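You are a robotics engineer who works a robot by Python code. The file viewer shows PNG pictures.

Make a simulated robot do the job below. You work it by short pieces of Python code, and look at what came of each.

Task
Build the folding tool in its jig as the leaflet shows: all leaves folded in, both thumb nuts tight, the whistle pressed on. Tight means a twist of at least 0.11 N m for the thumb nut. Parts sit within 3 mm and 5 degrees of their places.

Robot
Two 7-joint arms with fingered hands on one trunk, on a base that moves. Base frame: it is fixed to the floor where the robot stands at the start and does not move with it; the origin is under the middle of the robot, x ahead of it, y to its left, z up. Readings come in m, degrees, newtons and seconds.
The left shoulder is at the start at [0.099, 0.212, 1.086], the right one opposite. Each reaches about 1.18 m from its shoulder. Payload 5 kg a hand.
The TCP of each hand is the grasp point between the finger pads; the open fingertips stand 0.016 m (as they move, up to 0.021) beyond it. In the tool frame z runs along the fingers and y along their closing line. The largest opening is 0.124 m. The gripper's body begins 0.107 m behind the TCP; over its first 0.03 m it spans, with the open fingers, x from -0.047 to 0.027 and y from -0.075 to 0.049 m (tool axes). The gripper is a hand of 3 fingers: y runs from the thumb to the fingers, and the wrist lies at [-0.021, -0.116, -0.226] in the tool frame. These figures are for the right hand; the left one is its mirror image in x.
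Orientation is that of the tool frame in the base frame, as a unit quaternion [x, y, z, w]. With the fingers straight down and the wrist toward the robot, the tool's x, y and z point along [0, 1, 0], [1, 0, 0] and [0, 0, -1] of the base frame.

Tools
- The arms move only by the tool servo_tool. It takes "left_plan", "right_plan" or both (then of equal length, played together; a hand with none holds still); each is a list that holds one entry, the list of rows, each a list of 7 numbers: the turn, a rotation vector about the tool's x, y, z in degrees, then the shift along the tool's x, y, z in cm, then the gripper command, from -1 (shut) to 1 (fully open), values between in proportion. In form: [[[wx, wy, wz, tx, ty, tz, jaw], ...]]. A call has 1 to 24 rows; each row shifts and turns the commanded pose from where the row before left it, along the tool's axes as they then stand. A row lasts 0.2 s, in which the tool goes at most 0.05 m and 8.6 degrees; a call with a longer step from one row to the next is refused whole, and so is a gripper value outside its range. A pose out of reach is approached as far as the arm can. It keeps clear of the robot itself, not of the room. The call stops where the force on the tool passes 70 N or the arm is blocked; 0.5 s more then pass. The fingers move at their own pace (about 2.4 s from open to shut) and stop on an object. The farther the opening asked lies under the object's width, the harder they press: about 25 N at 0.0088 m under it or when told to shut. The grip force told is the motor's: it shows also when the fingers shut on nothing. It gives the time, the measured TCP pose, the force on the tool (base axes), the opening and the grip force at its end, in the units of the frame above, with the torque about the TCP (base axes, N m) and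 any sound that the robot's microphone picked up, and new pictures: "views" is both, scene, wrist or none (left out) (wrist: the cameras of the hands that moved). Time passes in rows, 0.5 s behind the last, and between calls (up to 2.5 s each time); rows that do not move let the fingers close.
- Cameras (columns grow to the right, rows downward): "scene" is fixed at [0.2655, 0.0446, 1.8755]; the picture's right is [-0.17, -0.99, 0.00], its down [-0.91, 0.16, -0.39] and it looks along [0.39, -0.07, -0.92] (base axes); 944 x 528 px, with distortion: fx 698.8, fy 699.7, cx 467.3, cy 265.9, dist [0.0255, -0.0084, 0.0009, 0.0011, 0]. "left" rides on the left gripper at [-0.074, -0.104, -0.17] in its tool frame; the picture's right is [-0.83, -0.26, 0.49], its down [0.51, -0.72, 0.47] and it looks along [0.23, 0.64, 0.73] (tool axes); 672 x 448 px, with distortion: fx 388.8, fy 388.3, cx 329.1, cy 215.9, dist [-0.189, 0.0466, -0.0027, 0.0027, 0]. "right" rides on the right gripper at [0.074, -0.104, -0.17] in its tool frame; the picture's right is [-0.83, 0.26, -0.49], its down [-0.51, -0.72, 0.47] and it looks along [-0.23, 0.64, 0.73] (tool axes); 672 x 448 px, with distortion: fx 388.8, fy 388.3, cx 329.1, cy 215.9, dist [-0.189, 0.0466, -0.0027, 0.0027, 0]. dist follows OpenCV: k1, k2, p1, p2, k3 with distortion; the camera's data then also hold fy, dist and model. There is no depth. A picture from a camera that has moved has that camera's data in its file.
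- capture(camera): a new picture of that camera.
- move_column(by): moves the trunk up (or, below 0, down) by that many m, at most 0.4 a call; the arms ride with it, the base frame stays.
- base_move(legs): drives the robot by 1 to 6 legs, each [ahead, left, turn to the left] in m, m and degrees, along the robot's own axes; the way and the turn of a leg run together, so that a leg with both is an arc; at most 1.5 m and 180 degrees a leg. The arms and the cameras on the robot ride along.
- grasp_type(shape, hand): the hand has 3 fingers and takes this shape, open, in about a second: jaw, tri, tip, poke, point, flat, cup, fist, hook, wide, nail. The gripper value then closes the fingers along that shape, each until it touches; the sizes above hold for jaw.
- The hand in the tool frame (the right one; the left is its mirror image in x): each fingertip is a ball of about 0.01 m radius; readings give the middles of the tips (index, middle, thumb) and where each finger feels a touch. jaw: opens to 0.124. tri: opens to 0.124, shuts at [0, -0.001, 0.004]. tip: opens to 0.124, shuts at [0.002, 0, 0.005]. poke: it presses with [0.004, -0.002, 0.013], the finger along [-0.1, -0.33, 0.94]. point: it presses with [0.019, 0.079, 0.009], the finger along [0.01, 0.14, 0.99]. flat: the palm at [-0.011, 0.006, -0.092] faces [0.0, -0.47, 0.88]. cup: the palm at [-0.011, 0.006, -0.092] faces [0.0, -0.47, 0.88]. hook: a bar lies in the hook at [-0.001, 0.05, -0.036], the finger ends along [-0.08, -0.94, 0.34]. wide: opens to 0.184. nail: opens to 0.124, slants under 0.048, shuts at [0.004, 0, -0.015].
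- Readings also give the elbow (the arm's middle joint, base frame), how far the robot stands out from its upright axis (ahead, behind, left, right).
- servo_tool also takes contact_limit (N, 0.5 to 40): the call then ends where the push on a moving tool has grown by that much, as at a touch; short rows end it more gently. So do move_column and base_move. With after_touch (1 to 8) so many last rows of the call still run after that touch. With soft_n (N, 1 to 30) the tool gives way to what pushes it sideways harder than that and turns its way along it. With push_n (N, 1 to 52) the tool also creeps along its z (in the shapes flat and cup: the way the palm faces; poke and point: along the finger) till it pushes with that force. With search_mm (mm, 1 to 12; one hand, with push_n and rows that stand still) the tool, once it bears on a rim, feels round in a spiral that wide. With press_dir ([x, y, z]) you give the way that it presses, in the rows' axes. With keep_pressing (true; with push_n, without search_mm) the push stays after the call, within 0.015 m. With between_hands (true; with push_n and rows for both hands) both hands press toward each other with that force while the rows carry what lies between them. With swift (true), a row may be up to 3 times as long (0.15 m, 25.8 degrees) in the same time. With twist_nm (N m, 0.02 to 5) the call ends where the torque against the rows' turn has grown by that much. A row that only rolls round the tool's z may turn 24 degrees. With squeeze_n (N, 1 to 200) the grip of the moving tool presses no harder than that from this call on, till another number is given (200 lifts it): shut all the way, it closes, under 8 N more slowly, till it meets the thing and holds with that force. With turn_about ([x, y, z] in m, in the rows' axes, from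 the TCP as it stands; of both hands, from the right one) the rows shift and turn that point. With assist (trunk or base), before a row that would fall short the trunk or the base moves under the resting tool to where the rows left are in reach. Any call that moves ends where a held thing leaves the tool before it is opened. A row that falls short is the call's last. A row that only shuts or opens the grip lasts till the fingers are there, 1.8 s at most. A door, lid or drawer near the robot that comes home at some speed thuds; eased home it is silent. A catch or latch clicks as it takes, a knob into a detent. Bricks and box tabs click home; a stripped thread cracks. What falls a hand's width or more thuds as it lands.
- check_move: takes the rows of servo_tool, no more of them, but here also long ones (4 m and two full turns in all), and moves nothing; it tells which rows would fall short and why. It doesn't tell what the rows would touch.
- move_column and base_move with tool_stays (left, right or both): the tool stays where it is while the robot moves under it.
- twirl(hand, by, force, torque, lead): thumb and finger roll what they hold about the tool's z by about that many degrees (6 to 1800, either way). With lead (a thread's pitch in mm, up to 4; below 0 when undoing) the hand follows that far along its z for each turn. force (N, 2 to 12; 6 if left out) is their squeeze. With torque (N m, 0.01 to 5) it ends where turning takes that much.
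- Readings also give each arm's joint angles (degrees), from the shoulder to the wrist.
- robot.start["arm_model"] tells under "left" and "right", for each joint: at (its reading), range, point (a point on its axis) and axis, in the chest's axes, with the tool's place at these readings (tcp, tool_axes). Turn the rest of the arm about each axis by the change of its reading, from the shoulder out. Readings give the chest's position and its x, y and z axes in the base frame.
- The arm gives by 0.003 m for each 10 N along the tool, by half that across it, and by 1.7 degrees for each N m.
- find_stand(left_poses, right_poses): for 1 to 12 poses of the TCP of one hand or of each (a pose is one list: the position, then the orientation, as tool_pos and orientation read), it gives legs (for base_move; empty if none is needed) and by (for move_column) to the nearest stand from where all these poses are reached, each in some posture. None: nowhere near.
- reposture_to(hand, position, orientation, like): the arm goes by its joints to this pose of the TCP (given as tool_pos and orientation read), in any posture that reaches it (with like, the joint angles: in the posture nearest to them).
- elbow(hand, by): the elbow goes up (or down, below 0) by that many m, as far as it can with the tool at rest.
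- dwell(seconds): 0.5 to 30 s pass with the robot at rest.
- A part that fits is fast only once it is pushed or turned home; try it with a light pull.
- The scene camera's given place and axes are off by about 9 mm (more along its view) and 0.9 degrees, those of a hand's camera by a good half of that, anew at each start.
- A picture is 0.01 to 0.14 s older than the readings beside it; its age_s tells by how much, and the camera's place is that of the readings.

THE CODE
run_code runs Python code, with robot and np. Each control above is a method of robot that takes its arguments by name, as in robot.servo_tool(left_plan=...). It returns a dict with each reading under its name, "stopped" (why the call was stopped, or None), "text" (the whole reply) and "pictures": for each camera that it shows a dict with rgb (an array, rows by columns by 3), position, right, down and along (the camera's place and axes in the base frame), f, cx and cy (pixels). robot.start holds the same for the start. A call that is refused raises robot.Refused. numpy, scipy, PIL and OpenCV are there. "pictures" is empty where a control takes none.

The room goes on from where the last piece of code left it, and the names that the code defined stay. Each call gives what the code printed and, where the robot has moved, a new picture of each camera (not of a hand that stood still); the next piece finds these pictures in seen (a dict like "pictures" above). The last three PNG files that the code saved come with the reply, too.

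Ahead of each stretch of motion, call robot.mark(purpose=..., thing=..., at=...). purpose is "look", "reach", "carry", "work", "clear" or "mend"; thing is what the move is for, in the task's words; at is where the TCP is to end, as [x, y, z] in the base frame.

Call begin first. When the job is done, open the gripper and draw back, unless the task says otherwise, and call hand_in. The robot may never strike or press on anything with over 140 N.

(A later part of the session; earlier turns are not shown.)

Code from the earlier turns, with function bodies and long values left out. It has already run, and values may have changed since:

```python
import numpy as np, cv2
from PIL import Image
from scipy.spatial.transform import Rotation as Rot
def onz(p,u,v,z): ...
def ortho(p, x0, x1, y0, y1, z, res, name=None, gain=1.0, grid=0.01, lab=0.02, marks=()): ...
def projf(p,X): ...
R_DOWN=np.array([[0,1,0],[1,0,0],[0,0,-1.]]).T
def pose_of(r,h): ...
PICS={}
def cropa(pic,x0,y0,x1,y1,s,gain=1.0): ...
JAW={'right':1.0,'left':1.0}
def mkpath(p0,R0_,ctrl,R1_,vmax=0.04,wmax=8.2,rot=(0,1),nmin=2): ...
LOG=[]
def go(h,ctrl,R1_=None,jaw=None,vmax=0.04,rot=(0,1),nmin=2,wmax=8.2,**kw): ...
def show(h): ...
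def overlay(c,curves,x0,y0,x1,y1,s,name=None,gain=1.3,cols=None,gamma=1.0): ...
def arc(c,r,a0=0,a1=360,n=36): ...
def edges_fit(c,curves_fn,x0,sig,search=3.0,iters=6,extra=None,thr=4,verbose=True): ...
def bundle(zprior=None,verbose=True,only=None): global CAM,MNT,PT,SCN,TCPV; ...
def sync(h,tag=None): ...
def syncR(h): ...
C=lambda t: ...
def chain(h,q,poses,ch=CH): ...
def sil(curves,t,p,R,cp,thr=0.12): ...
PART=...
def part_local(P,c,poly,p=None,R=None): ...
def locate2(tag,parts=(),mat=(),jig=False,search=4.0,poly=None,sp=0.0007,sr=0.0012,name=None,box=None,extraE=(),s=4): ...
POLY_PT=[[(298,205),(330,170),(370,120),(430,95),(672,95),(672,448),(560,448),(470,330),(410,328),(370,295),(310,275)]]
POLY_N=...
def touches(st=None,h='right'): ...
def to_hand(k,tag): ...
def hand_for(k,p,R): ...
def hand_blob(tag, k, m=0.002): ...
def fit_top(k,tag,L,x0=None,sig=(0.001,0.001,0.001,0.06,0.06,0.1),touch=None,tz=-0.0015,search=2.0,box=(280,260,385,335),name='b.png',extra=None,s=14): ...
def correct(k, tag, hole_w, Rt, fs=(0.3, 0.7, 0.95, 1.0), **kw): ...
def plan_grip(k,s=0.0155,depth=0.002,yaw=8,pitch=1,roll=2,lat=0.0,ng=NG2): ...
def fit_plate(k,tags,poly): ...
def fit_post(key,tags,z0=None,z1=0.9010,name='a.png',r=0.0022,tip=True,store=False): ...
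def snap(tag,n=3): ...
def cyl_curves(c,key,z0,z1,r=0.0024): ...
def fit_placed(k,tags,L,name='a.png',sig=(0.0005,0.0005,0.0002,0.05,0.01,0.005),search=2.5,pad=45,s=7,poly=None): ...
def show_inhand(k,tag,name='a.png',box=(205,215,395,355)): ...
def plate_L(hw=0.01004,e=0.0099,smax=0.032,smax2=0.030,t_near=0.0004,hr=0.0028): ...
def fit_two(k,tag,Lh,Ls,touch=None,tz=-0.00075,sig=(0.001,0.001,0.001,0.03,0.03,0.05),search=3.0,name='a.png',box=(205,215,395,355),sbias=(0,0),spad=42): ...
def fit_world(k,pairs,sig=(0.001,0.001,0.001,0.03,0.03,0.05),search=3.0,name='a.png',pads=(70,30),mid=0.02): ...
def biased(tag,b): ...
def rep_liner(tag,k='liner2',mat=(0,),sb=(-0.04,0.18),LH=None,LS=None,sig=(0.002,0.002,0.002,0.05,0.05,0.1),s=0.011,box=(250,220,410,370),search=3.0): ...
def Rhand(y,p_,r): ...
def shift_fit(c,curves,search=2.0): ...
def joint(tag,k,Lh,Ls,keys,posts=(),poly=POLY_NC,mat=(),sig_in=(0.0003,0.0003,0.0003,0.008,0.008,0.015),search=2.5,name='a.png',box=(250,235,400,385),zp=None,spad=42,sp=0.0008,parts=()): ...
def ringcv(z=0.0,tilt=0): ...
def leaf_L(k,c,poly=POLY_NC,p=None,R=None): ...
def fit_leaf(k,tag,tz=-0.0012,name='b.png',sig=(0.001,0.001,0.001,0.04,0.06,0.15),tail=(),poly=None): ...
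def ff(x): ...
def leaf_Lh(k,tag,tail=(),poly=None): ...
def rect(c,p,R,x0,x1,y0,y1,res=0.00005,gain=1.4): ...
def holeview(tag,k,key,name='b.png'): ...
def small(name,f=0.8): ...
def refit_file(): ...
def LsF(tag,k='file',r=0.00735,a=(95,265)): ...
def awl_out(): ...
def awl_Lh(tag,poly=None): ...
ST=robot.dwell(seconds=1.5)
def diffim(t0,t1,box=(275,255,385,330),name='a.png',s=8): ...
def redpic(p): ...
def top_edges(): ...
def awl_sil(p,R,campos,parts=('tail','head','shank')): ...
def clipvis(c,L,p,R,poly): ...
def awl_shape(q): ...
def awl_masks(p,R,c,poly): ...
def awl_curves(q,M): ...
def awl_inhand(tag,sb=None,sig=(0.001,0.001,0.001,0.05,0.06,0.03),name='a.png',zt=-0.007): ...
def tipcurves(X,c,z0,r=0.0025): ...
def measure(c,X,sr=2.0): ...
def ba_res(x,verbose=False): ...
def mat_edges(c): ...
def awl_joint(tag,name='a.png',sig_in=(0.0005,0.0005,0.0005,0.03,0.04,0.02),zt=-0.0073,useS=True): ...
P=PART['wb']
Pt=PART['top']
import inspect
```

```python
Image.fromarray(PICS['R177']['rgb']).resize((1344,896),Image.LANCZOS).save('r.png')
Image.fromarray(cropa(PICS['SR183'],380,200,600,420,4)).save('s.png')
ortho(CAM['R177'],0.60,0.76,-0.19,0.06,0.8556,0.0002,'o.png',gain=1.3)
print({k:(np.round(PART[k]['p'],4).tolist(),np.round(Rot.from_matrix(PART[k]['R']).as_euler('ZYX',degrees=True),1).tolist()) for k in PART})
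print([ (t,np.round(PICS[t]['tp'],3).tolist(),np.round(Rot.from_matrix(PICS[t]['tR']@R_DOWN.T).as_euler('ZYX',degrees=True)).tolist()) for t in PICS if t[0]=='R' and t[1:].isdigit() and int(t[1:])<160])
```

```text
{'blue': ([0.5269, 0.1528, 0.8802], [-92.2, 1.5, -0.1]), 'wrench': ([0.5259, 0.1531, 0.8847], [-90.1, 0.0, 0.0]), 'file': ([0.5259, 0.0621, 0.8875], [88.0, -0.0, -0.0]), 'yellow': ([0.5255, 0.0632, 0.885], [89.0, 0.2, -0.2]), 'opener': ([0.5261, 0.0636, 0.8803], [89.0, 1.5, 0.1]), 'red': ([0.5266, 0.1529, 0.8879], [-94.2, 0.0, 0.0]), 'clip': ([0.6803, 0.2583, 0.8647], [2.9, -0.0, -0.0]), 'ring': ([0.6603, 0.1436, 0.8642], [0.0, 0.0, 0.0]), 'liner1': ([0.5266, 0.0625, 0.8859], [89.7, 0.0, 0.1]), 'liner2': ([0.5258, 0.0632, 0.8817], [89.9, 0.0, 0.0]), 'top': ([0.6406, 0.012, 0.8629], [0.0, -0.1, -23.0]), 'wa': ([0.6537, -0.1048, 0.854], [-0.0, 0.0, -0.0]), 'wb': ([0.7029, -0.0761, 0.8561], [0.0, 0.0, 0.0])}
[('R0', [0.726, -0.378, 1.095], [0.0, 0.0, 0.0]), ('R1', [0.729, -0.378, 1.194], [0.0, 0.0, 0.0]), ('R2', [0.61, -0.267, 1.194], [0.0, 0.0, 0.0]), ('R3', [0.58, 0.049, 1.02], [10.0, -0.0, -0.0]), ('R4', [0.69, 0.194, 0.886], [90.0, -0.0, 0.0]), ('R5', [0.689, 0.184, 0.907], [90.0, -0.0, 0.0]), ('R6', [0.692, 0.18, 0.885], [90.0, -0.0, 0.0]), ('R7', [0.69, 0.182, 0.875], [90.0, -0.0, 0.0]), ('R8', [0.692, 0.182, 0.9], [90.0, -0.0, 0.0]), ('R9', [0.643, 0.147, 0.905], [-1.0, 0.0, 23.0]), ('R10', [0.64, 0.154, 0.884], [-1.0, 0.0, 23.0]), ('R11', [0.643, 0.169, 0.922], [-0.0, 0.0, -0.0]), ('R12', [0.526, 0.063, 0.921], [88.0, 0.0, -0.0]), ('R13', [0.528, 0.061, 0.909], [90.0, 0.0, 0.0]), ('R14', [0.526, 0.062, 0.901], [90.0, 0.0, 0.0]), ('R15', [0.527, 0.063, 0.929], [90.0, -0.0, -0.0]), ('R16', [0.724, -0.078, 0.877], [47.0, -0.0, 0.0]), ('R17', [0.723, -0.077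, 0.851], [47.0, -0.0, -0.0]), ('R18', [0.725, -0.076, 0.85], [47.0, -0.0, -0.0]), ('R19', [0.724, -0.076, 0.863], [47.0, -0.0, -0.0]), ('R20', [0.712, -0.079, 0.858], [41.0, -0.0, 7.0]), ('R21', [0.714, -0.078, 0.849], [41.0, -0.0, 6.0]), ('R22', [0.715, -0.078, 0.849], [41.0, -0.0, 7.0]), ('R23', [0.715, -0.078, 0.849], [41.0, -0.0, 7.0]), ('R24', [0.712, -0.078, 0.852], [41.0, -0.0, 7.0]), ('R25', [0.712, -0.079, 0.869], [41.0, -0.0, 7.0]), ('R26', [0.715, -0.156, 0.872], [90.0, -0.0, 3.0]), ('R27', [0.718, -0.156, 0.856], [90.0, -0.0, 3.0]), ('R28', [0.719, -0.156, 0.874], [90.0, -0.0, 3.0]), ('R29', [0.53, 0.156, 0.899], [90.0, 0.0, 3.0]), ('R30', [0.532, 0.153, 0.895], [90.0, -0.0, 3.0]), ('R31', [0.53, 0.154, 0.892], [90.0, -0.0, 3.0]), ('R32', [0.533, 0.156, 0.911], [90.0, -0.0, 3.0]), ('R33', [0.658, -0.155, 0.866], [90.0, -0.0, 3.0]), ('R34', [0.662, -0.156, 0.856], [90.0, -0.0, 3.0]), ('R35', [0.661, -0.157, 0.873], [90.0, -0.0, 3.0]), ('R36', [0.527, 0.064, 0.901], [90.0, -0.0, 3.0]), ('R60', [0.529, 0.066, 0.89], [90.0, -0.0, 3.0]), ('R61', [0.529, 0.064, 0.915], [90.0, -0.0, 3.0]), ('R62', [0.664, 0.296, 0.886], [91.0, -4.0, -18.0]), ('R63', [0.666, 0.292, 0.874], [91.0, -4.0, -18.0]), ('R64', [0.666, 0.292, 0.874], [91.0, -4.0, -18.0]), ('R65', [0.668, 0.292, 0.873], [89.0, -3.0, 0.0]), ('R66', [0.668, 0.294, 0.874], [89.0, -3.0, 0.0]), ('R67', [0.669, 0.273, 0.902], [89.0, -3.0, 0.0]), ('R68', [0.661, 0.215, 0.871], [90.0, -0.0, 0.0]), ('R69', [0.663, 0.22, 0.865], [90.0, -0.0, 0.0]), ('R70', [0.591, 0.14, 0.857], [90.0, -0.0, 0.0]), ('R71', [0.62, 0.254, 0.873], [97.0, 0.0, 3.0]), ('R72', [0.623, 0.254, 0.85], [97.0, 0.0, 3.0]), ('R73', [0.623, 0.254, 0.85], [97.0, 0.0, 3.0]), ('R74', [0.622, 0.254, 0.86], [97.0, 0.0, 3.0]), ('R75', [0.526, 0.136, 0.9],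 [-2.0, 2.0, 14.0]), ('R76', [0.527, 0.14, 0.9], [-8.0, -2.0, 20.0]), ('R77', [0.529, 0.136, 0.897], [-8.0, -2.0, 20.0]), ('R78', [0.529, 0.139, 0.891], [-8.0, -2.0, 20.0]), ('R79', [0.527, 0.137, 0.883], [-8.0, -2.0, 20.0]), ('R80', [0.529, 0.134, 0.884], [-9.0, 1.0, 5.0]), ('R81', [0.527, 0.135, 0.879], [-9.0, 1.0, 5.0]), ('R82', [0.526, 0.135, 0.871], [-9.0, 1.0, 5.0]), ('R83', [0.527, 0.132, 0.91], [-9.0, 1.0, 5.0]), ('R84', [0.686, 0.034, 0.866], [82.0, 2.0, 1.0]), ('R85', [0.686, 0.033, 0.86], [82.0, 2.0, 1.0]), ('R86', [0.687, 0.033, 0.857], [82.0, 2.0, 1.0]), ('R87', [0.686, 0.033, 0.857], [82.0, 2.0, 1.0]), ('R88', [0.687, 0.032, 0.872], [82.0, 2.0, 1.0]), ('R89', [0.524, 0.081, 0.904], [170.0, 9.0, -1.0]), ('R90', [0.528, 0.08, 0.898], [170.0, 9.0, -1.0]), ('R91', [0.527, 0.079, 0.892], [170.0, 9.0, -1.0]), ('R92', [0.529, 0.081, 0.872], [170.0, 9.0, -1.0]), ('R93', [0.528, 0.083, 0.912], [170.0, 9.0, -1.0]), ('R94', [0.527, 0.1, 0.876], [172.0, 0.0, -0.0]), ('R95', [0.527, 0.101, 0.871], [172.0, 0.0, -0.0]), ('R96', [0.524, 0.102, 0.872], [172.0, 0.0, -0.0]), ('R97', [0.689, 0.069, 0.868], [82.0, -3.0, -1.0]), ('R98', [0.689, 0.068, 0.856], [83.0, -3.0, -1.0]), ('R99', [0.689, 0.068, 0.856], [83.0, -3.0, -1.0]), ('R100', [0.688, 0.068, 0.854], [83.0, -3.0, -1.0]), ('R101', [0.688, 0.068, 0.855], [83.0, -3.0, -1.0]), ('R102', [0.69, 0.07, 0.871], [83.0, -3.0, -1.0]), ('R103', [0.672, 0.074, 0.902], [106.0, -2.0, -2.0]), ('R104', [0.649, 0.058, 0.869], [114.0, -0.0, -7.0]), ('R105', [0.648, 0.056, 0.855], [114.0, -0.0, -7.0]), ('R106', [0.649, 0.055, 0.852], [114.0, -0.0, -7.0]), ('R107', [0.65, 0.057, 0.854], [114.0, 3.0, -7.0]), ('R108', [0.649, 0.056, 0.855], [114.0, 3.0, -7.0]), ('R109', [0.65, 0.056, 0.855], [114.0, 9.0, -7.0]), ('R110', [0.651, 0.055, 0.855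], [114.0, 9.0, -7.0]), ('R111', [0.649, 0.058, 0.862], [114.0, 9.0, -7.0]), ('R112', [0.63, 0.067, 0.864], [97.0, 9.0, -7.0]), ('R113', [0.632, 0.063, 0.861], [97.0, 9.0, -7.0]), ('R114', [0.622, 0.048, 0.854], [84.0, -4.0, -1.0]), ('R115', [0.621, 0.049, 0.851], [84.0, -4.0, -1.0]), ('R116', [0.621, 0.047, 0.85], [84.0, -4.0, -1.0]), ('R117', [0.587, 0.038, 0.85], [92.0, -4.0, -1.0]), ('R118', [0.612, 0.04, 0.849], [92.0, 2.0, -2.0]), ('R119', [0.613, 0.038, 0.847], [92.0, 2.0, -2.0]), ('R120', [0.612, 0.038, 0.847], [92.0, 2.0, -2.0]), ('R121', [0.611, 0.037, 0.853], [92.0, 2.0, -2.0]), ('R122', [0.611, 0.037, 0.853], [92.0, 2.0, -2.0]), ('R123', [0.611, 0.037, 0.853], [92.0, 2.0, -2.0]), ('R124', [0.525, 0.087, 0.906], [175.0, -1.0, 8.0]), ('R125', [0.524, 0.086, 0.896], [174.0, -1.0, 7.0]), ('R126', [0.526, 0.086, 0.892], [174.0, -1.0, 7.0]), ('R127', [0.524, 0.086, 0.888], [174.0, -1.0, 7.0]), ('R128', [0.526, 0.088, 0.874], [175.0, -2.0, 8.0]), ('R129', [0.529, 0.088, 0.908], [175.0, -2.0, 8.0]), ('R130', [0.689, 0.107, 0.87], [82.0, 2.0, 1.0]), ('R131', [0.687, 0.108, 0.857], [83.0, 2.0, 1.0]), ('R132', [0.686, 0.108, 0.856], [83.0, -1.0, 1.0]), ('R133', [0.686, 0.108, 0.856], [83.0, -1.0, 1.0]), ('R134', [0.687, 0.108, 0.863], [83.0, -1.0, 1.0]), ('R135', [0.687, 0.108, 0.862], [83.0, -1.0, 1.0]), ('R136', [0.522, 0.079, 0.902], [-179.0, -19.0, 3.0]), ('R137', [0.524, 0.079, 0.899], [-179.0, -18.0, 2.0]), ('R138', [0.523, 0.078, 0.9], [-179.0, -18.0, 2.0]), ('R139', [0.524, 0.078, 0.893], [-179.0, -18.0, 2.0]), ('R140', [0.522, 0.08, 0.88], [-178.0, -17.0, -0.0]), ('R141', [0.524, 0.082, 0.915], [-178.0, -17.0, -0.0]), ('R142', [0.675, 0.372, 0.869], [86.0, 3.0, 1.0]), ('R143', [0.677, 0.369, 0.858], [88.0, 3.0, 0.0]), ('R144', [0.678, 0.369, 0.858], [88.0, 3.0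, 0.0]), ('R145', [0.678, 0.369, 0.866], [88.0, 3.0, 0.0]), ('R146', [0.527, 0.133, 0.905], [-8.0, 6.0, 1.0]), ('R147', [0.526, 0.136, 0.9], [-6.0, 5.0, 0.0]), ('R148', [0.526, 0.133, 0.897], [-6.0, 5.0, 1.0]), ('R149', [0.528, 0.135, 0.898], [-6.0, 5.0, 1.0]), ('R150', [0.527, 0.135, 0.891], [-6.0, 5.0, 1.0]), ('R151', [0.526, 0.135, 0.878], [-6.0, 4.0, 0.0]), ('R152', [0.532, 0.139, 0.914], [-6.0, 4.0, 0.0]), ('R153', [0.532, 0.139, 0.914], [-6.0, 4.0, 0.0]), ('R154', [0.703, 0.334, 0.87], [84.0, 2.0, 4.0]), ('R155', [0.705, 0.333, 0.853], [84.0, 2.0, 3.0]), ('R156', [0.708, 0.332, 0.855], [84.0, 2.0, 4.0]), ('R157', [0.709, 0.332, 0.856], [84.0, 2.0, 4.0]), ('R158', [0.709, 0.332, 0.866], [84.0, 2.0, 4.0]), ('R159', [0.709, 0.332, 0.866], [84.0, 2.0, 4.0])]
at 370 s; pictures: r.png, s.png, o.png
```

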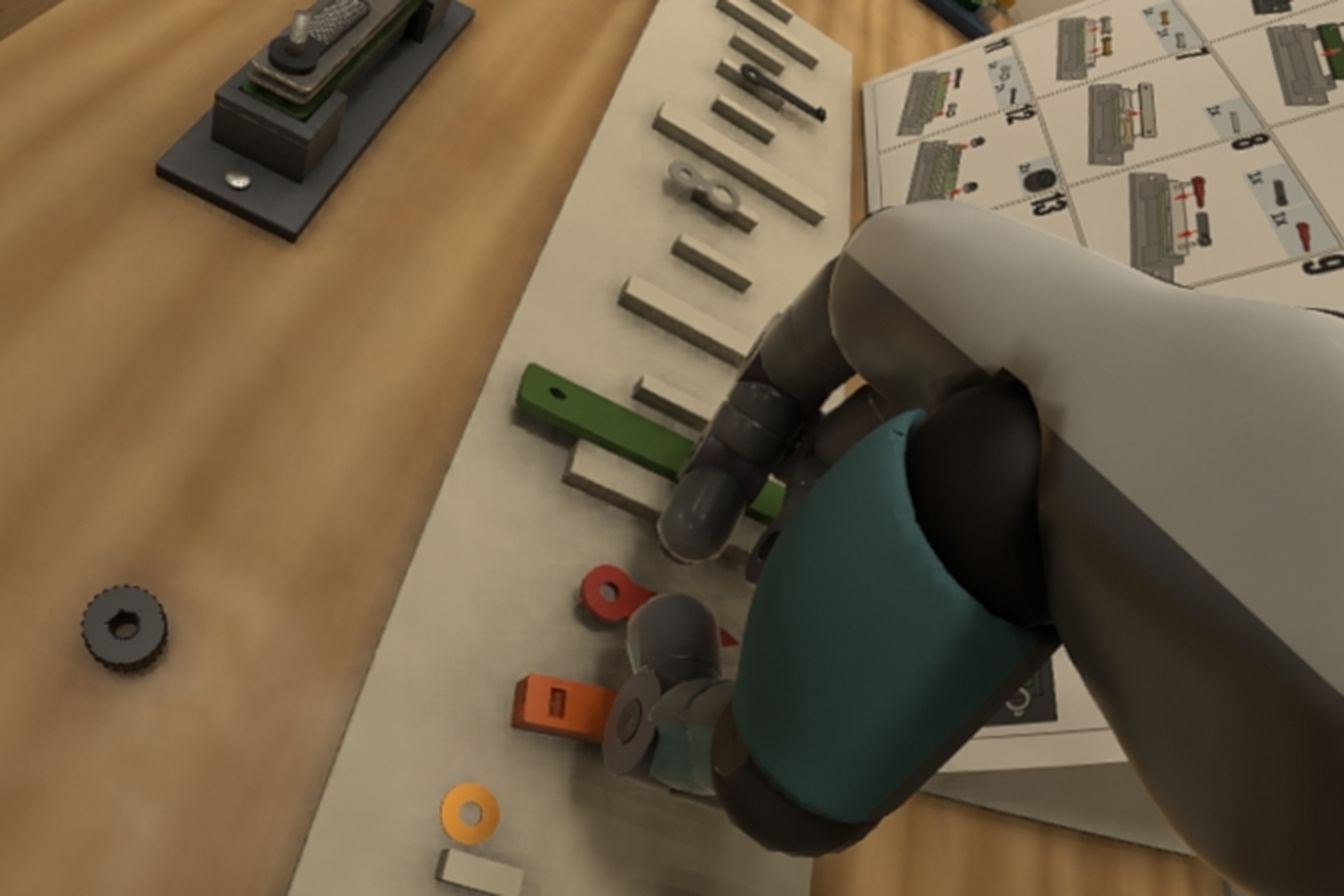

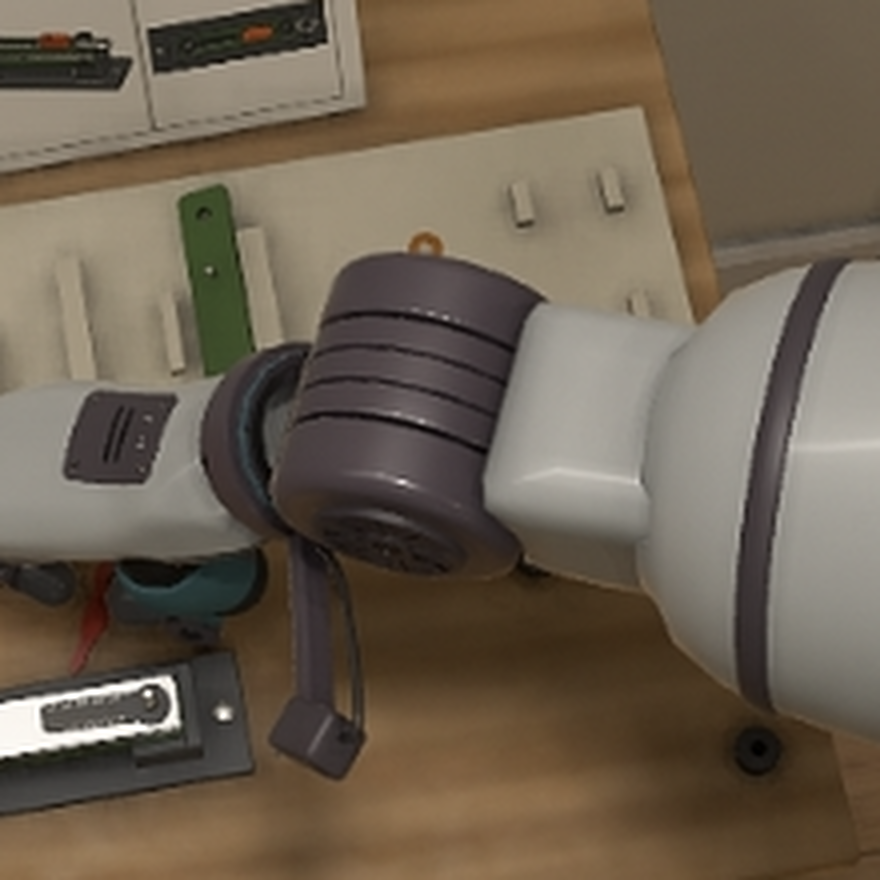

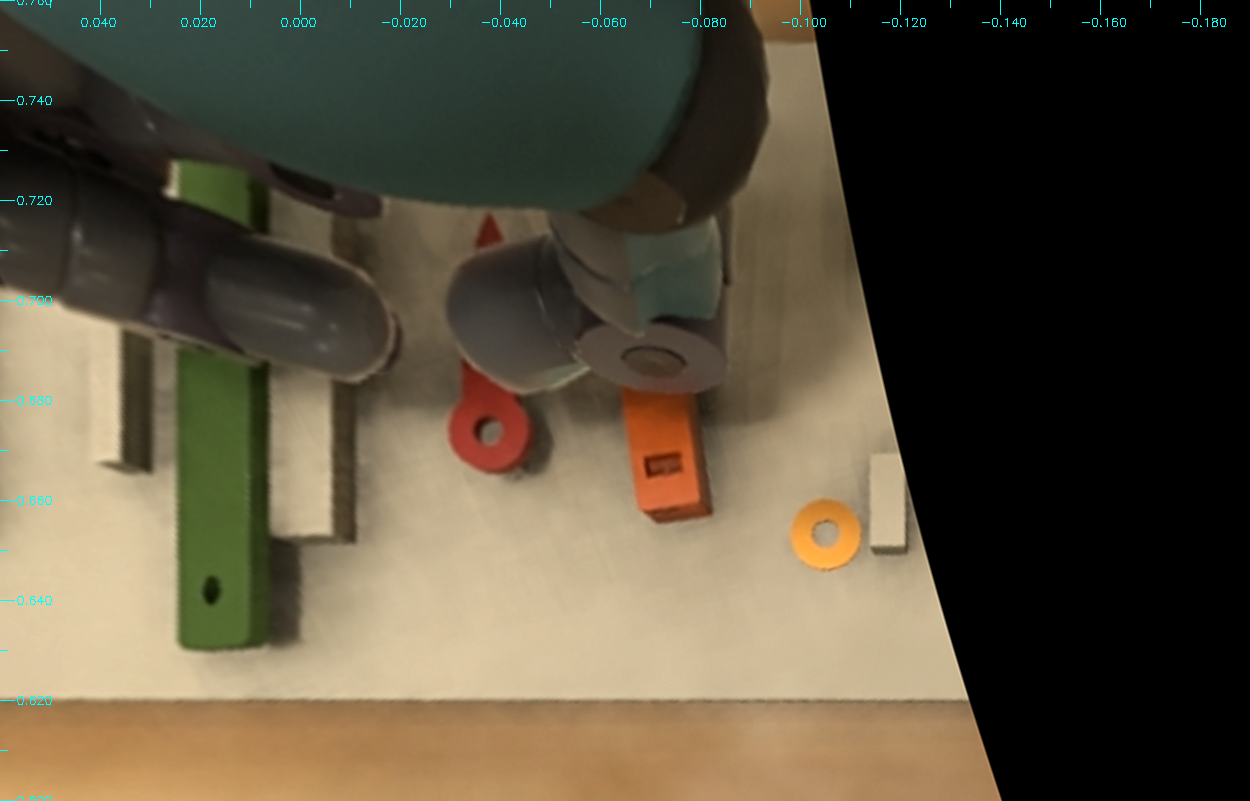

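```python
c=CAM['R177']
for t in ['R177','R178','R179','R180','R181']:
    print(t,CAM[t]['position'])
ims=[cropa(PICS[t],10,270,110,370,6,1.5) for t in ['R177','R178','R181']]
Image.fromarray(np.hstack(ims)).save('a.png')
ims=[cropa(PICS['SR199'],u-15,v-15,u+15,v+15,20,1.6) for u,v in [(514,338),(569,387)]]
Image.fromarray(np.hstack(ims)).save('b.png')
ortho(CAM['R33'],0.55,0.76,-0.20,0.0,0.8633,0.0002,'o.png',gain=1.3)
```

```text
R177 [ 0.6052 -0.1304  1.0422]
R178 [ 0.6132 -0.1316  1.0275]
R179 [ 0.6105 -0.1334  1.0288]
R180 [ 0.6105 -0.1333  1.0293]
R181 [ 0.6101 -0.1315  1.036 ]
at 370 s; pictures: a.png, b.png, o.png
```

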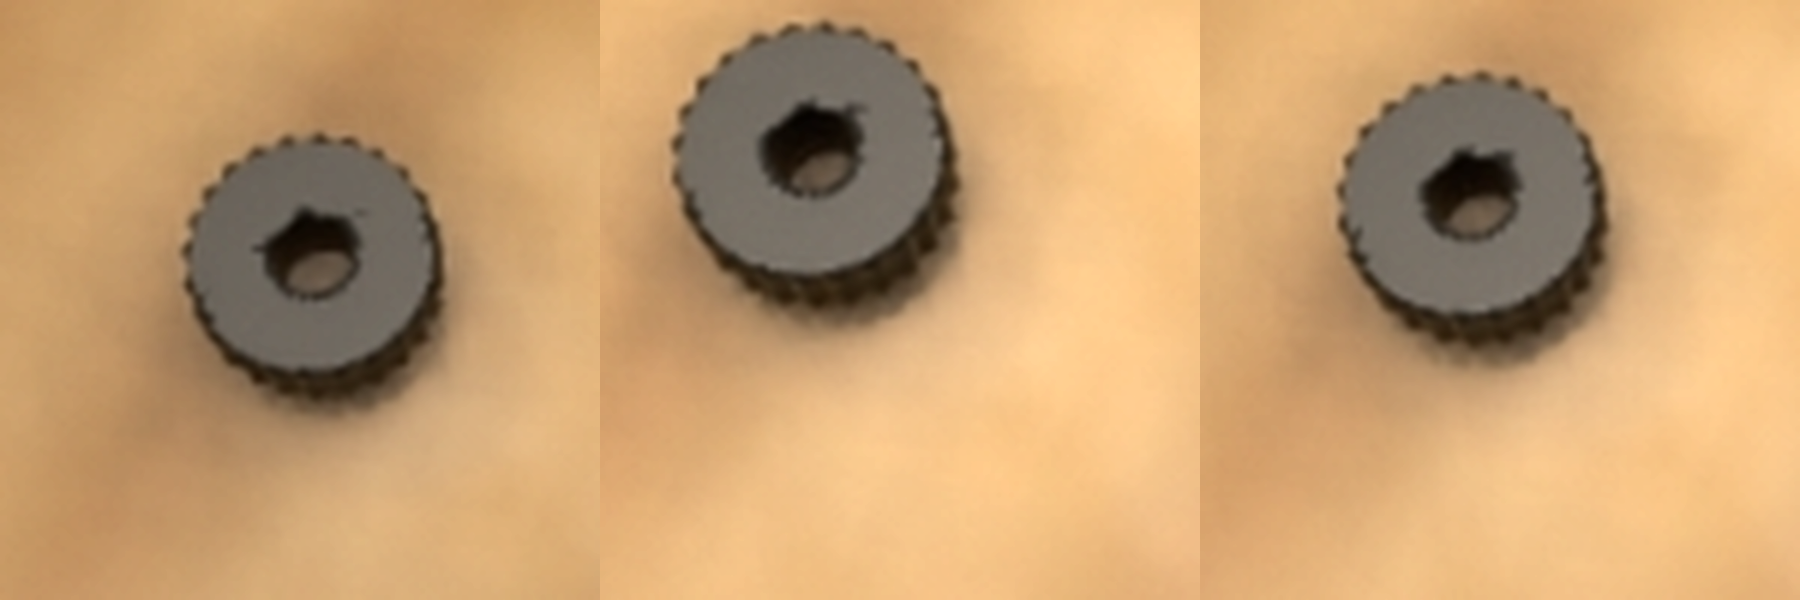

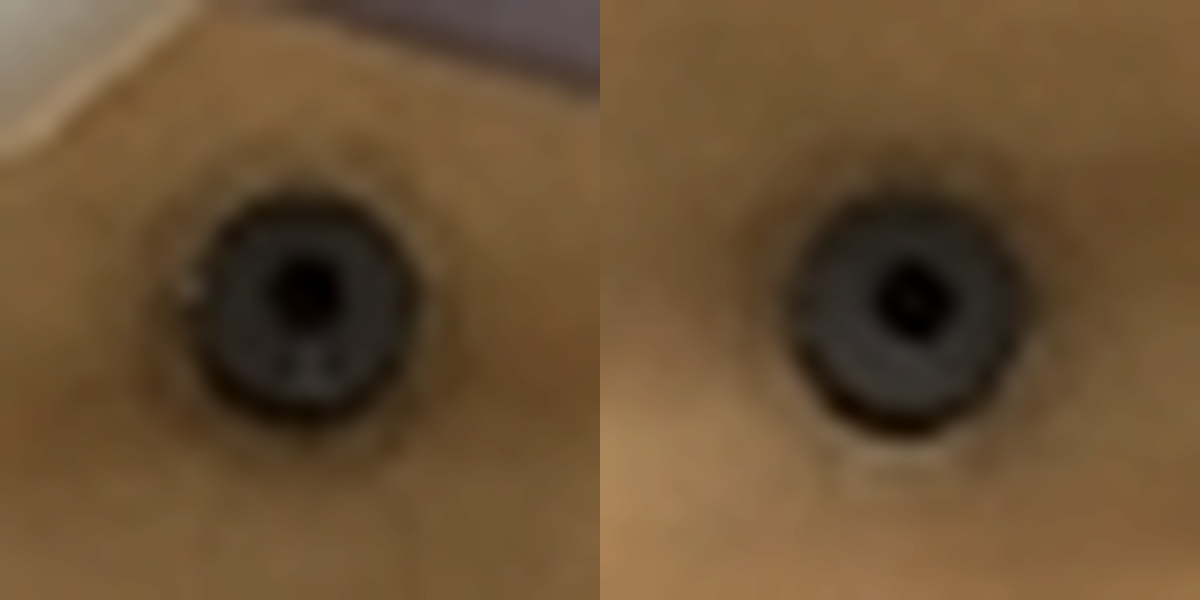

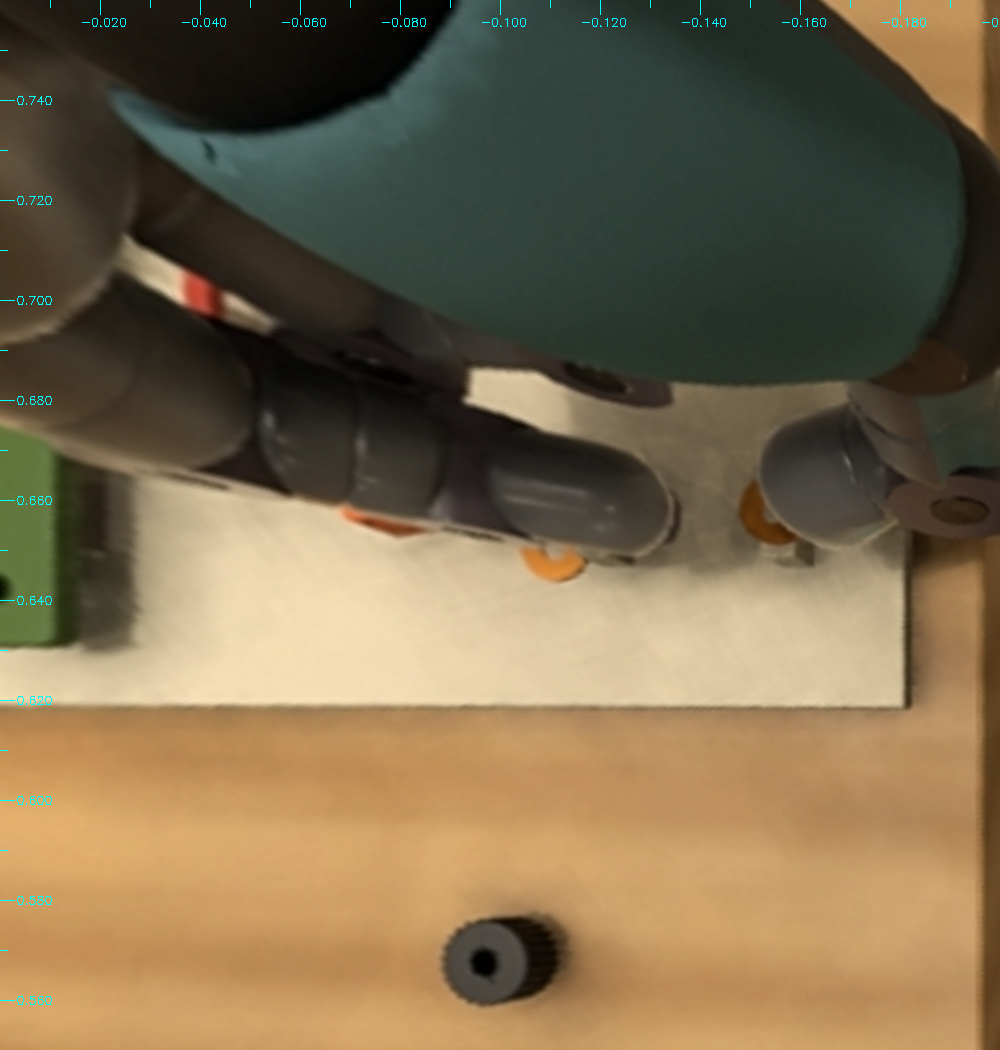

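```python
BALL=np.array([0.0189,0.0775,0.0])
def tcp_for_ball(b,R): return np.array(b,float)-R@BALL
q=np.array(ST['right_joint angles'],float);print(q)
R50=Rhand(50,0,0);R90=Rhand(90,0,0)
P0=mkpath(*pose_of(ST,'right'),[(0.56,0.08,0.95),(0.68,-0.05,0.95),tcp_for_ball((0.7306,0.0148,0.90),R50)],R50)
print(len(P0))
q=chain('right',q,P0[::3]+[P0[-1]])
q=chain('right',q,[(tcp_for_ball((0.7306,0.0148,0.866),R50),R50),(tcp_for_ball((0.68,0.0148,0.866),R50),R50),(tcp_for_ball((0.70,-0.076,0.863),R90),R90),(tcp_for_ball((0.6235,-0.134,0.863),R90),R90),(tcp_for_ball((0.6235,-0.045,0.863),R90),R90)])
Rp=Rhand(180,6.5,4)
q=chain('right',q,[((0.63,-0.09,0.89),Rhand(120,2,1)),((0.63,-0.06,0.88),Rhand(150,4,2)),((0.62,-0.042,0.85),Rp),((0.62,-0.131,0.85),Rp),((0.526,0.065,0.9),Rp),((0.526,0.155,0.9),Rp)])
print(robot.start['arm_model']['right'])
Image.fromarray(np.hstack([PICS['R69']['rgb'],PICS['R113']['rgb']])).save('a.png')
```

```text
[ 118.7   20.1  -91.1   84.6  122.3 -104.  -106.1]
20
[0.528 0.124 0.918] e 0.0000 m 17.2 [ 126.   19. -102.   84.  129.  -98. -111.] elbow [ 0.427 -0.225  1.212]
[0.536 0.114 0.924] e 0.0000 m 20.5 [ 124.   23.  -98.   85.  129.  -95. -101.] elbow [ 0.419 -0.255  1.198]
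[0.562 0.082 0.935] e 0.0000 m 27.1 [120.  30. -91.  87. 126. -88. -84.] elbow [ 0.395 -0.312  1.171]
[0.604 0.035 0.94 ] e 0.0000 m 34.3 [116.  37. -85.  87. 120. -81. -69.] elbow [ 0.366 -0.362  1.151]
[ 0.647 -0.012  0.935] e 0.0000 m 42.9 [113.  43. -80.  87. 113. -72. -53.] elbow [ 0.337 -0.4    1.135]
[ 0.682 -0.046  0.919] e 0.0000 m 52.9 [110.  47. -78.  89. 102. -62. -33.] elbow [ 0.311 -0.426  1.123]
[ 0.695 -0.056  0.901] e 0.0000 m 49.8 [108.  49. -78.  94.  87. -56.  -9.] elbow [ 0.296 -0.44   1.114]
[ 0.695 -0.057  0.9  ] e 0.0000 m 49.4 [107.  49. -76.  95.  85. -57.  -7.] elbow [ 0.295 -0.44   1.104]
[ 0.695 -0.057  0.866] e 0.0000 m 50.1 [103.  49. -75.  94.  83. -55.  -8.] elbow [ 0.292 -0.437  1.084]
[ 0.645 -0.057  0.866] e 0.0000 m 41.3 [101.  53. -74. 103.  80. -55.  -3.] elbow [ 0.263 -0.462  1.081]
[ 0.719 -0.154  0.863] e 0.0000 m 37.0 [104.  44. -71.  69. 111. -78. -70.] elbow [ 0.32  -0.408  1.084]
[ 0.642 -0.212  0.863] e 0.0000 m 38.6 [101.  56. -70.  82. 113. -76. -70.] elbow [ 0.247 -0.477  1.089]
[ 0.642 -0.122  0.863] e 0.0000 m 42.7 [101.  51. -72.  87. 109. -72. -61.] elbow [ 0.276 -0.452  1.082]
[ 0.63 -0.09  0.89] e 0.0000 m 27.5 [111.  44. -81.  81. 117. -87. -84.] elbow [ 0.33  -0.405  1.12 ]
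[ 0.63 -0.06  0.88] e 0.0000 m 19.9 [ 120.   35.  -97.   76.  122.  -95. -109.] elbow [ 0.377 -0.345  1.171]
[ 0.62  -0.042  0.85 ] e 0.0000 m 17.4 [ 125.   29. -109.   79.  117.  -98. -131.] elbow [ 0.4 -0.3  1.2]
[ 0.62  -0.131  0.85 ] e 0.0000 m 16.2 [ 126.   36. -111.   80.  115.  -99. -137.] elbow [ 0.371 -0.353  1.206]
[0.526 0.065 0.9  ] e 0.0000 m 20.9 [ 128.   26. -105.   94.  122.  -94. -114.] elbow [ 0.408 -0.279  1.224]
[0.526 0.155 0.9  ] e 0.0000 m 21.5 [ 126.   17. -103.   87.  123.  -94. -110.] elbow [ 0.432 -0.203  1.215]
{'at': [15.24, 121.22, 31.92, 108.99, 97.12, -57.14, 39.78], 'range': [[-66.0, 170.0], [-23.0, 147.0], [-147.0, 147.0], [2.0, 144.0], [-164.0, 164.0], [-115.0, 115.0], [-172.0, 172.0]], 'point': [[0.02, -0.128, 0.0], [0.02, -0.2117, 0.0], [0.0004, -0.3345, 0.0718], [-0.0201, -0.611, 0.2629], [0.0833, -0.5609, 0.3527], [0.2954, -0.3996, 0.4911], [0.348, -0.3996, 0.4752]], 'axis': [[0.0, -1.0, 0.0], [-0.9648, 0.0, -0.263], [-0.1363, -0.8552, 0.5], [-0.701, 0.4399, 0.5613], [0.7062, 0.5374, 0.4609], [0.1851, -0.7685, 0.6125], [0.9572, -0.0001, -0.2893]], 'slides': [False, False, False, False, False, False, False], 'tcp': [0.522, -0.3782, 0.3774], 'tool_axes': [[0.0001, 1.0, 0.0], [0.8071, -0.0001, 0.5904], [0.5904, 0.0, -0.8071]]}
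at 370 s; pictures: a.png
```

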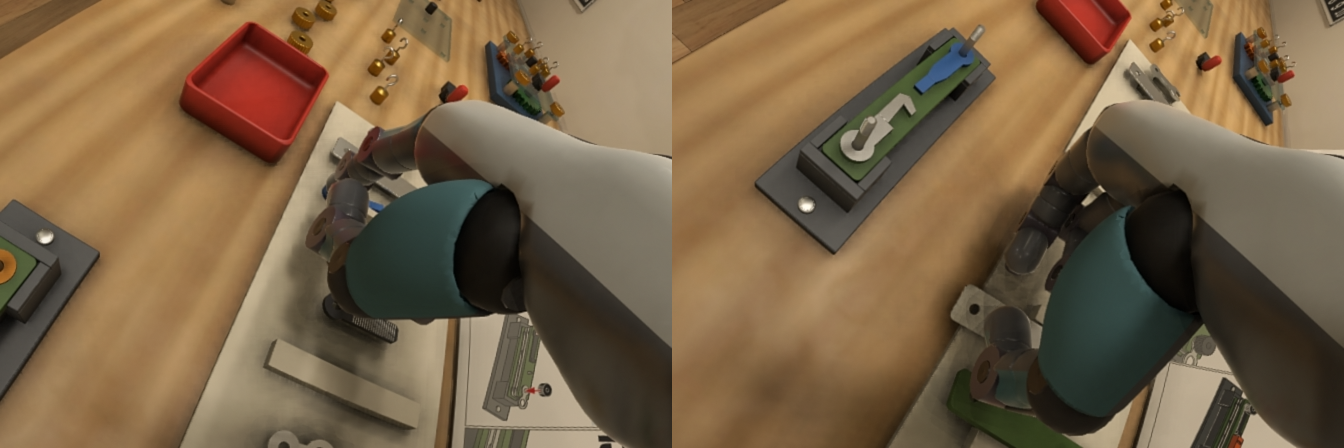

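```python
Image.fromarray(np.hstack([PICS['R70']['rgb'],PICS['R71']['rgb']])).save('a.png')
Image.fromarray(np.hstack([cropa(PICS['SR69'],220,260,420,420,4),cropa(PICS['SR70'],220,260,420,420,4)])).save('b.png')
for i,l in enumerate(LOG):
    if abs(l[2][0][0]-0.64)<0.06 and 0.13<l[2][0][1]<0.26 and l[2][0][2]<0.88 and 55<i<110: print(i,np.round(l[1][0],4),l[2][0],l[3])
print(PICS['R69'].keys())
```

```text
56 [0.6226 0.2544 0.85  ] [0.6227 0.254  0.8501] None
57 [0.6226 0.2544 0.862 ] [0.6218 0.2539 0.8602] None
dict_keys(['position', 'right', 'down', 'along', 'f', 'cx', 'cy', 'fy', 'dist', 'model', 'age_s', 'rgb', 'sd', 'cam', 'tp', 'tR', 'tips'])
at 370 s; pictures: a.png, b.png
```

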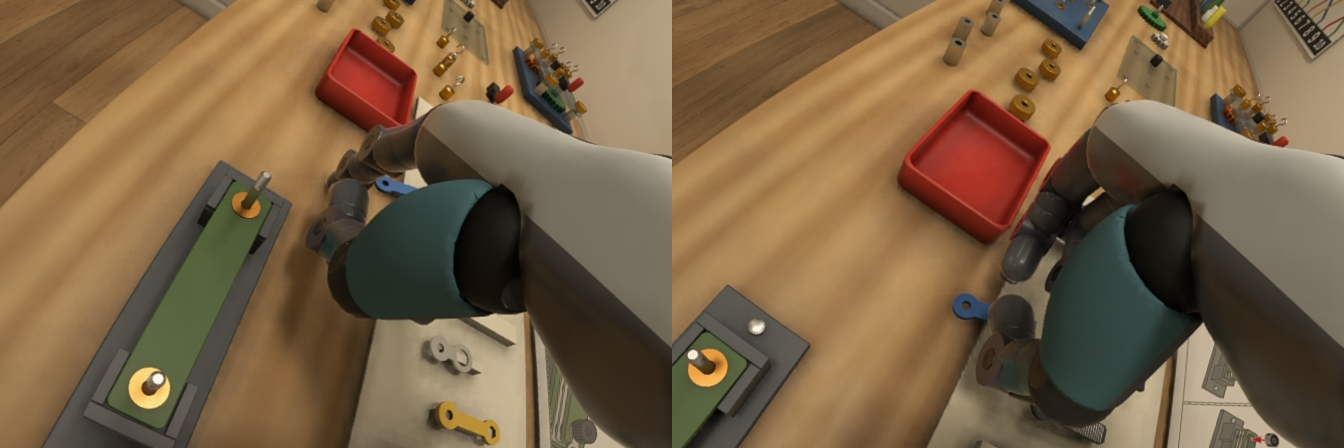

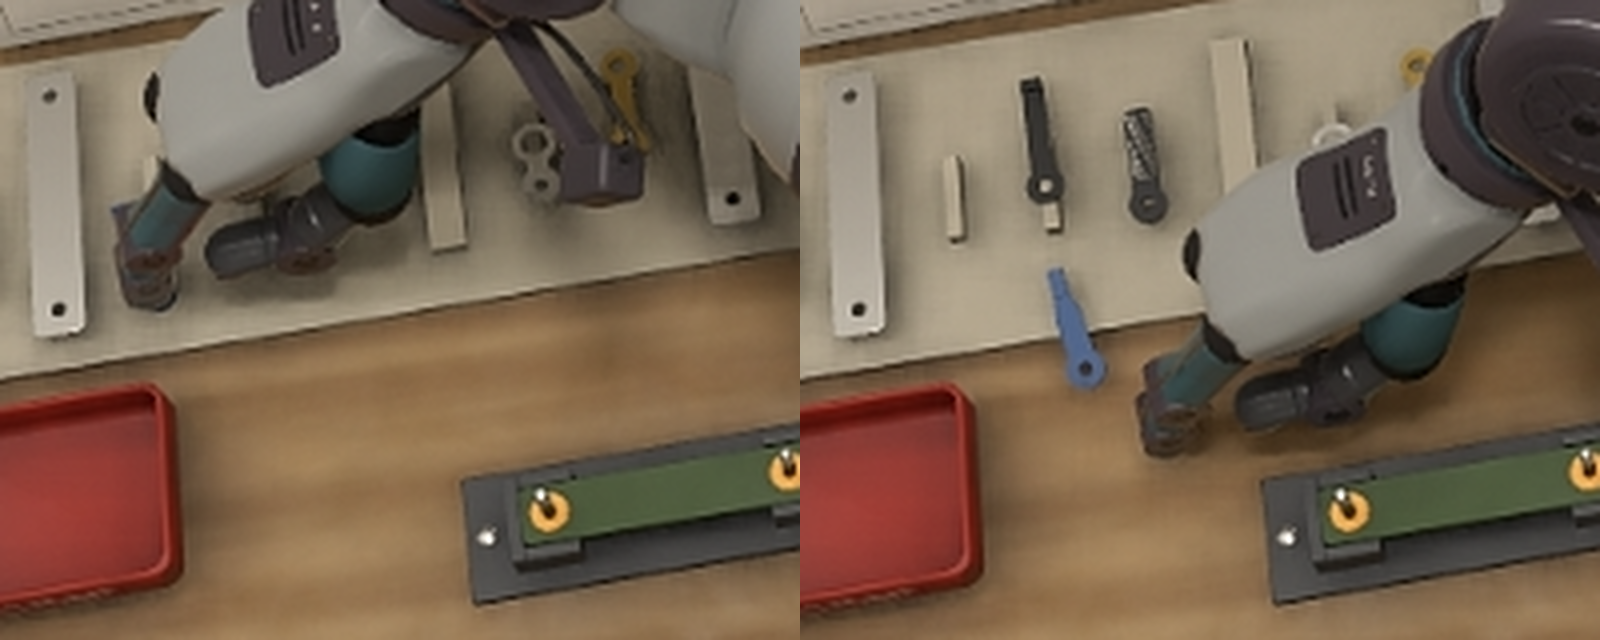

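```python
sync('right');syncR('right')
tgt=tcp_for_ball((0.7306,0.0148,0.897),R50)
robot.mark(purpose='mend',thing='top scale',at=np.round(tcp_for_ball((0.7306,0.0148,0.868),R50),4).tolist())
go('right',[(0.55,0.09,0.955),(0.68,-0.045,0.95),tgt],R50)
show('right')
ST=robot.grasp_type(shape='point',hand='right');show('right')
snap('R200')
```

```text
t 374.1 right [ 0.6946 -0.0585  0.8965] -cmd mm [-0.7 -1.8 -0.5] ypr [50.23  0.19  0.18] F [-0.7, -1.3, -0.2] T [-0.01, 0.01, 0.02] open 0.0172 grip 0.0
   q [125.3, 49.7, -101.7, 94.8, 96.6, -44.4, -7.8] elbow [0.3018, -0.4433, 1.1907] tips [[0.0048, 0.0189, -0.014], [-0.0121, -0.0041, -0.0567], [0.0023, -0.0204, -0.0166]]
    ["right joints allow a turn about the tool's z of: [170.0, -160.0]"]
t 375.7 right [ 0.6946 -0.0587  0.8968] -cmd mm [-0.7 -2.  -0.2] ypr [50.38  0.11 -0.04] F [0.0, 0.5, -0.2] T [0.0, 0.0, 0.0] open 0.0 grip 0.1
   q [125.3, 49.7, -101.7, 94.9, 96.5, -44.4, -7.9] elbow [0.3018, -0.4433, 1.1907] tips [[0.0184, 0.0828, -0.0023], [-0.0139, -0.0095, -0.0626], [0.0239, 0.0401, -0.0331]]
at 376 s; pictures: scene, right
```

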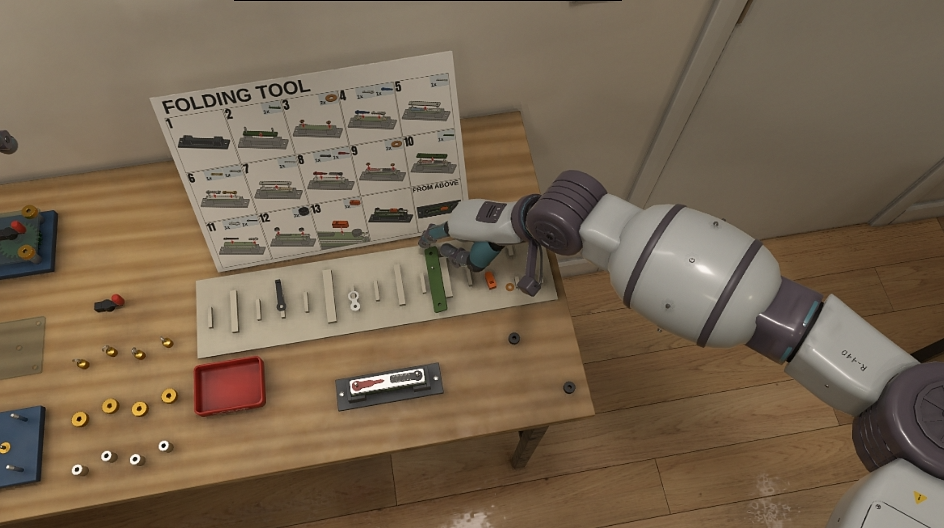

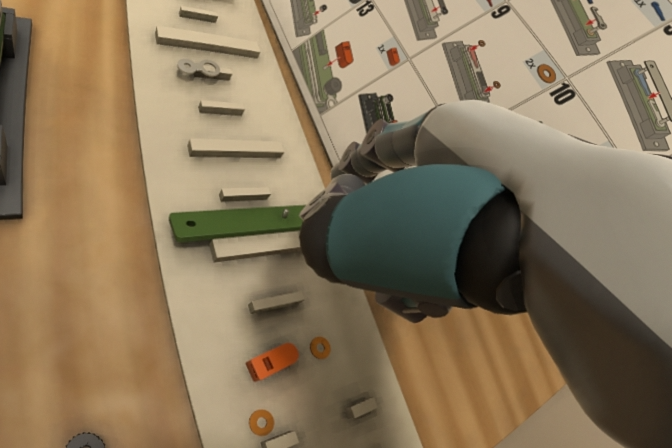

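```python
print(PICS['R68']['tips'],PICS['R69']['tips'],PICS['R70']['tips'],JAW)
print(ST['right_fingertips'])
tp,tR,E=locate2('R200',mat=(0,),jig=False,poly=POLY_PT,name='a.png',box=(0,0,450,448),s=2)
def fit_flatwasher(k,tags,z=0.8556,name='b.png',search=3.0,arcs=None):
    P=PART[k];cams=[C(t) if isinstance(t,str) else t for t in tags];p0=P['p'].copy();p0[2]=z
    def f(x):
        out=[]
        for i,c in enumerate(cams):
            a=(arcs[i] if arcs else None) or [(0,360)]
            out.append([arc(p0+[x[0],x[1],-0.0003],0.007,*a_,max(4,int((a_[1]-a_[0])/10))) for a_ in a])
        return out
    x=edges_fit(cams,f,[0,0],[0.003,0.003],search=search);P['p']=p0+[x[0],x[1],0];print(k,P['p'])
    ims=[]
    for c,cv in zip(cams,f(x)):
        pad=12 if c['cam']=='scene' else 30
        u,v=np.round(projf(c,P['p'])[0]).astype(int);h,w=c['rgb'].shape[:2];u=int(np.clip(u,pad,w-1-pad));v=int(np.clip(v,pad,h-1-pad))
        ims.append(overlay(c,cv,u-pad,v-pad,u+pad,v+pad,240//pad,gain=1.3,gamma=0.85,cols=[(255,0,255)]*4))
    im=np.hstack(ims)
    if name: Image.fromarray(im).save(name)
    return im
i1=fit_flatwasher('wa',['R200'],name=None);i1b=fit_flatwasher('wa',['R177'],name=None);i1c=fit_flatwasher('wa',['R177','R200'],name=None)
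i2=fit_flatwasher('wb',['R200'],name=None)
Image.fromarray(np.hstack([i1c,i2])).save('b.png')
ortho(CAM['R200'],0.60,0.76,-0.14,0.06,0.8633,0.0002,'o.png',gain=1.3)
```

```text
[[ 0.0188  0.0766  0.0005]
 [-0.0142 -0.008  -0.0686]
 [ 0.023   0.0371 -0.0324]] [[ 0.0188  0.0766  0.0005]
 [-0.0142 -0.008  -0.0686]
 [ 0.0228  0.0374 -0.0326]] [[ 0.0186  0.0777  0.0001]
 [-0.0142 -0.008  -0.0686]
 [ 0.0228  0.0374 -0.0326]] {'right': -0.7096774193548387, 'left': 1.0}
[[0.0184, 0.0828, -0.0023], [-0.0139, -0.0095, -0.0626], [0.0239, 0.0401, -0.0331]]
edge rms px 0.08 med 0.04 n 75 used 75
R200 tcp [ 0.6946 -0.0587  0.8968] d [ 0.04 -0.    0.01 -0.   -0.    0.02]
edge rms px 0.20 med 0.18 n 36 used 36
wa [ 0.6531 -0.1059  0.8556]
edge rms px 0.17 med 0.13 n 36 used 36
wa [ 0.6534 -0.105   0.8556]
edge rms px 0.31 med 0.20 n 72 used 60
wa [ 0.6533 -0.1051  0.8556]
edge rms px 0.23 med 0.20 n 36 used 36
wb [ 0.7028 -0.0765  0.8556]
at 376 s; pictures: a.png, b.png, o.png
```

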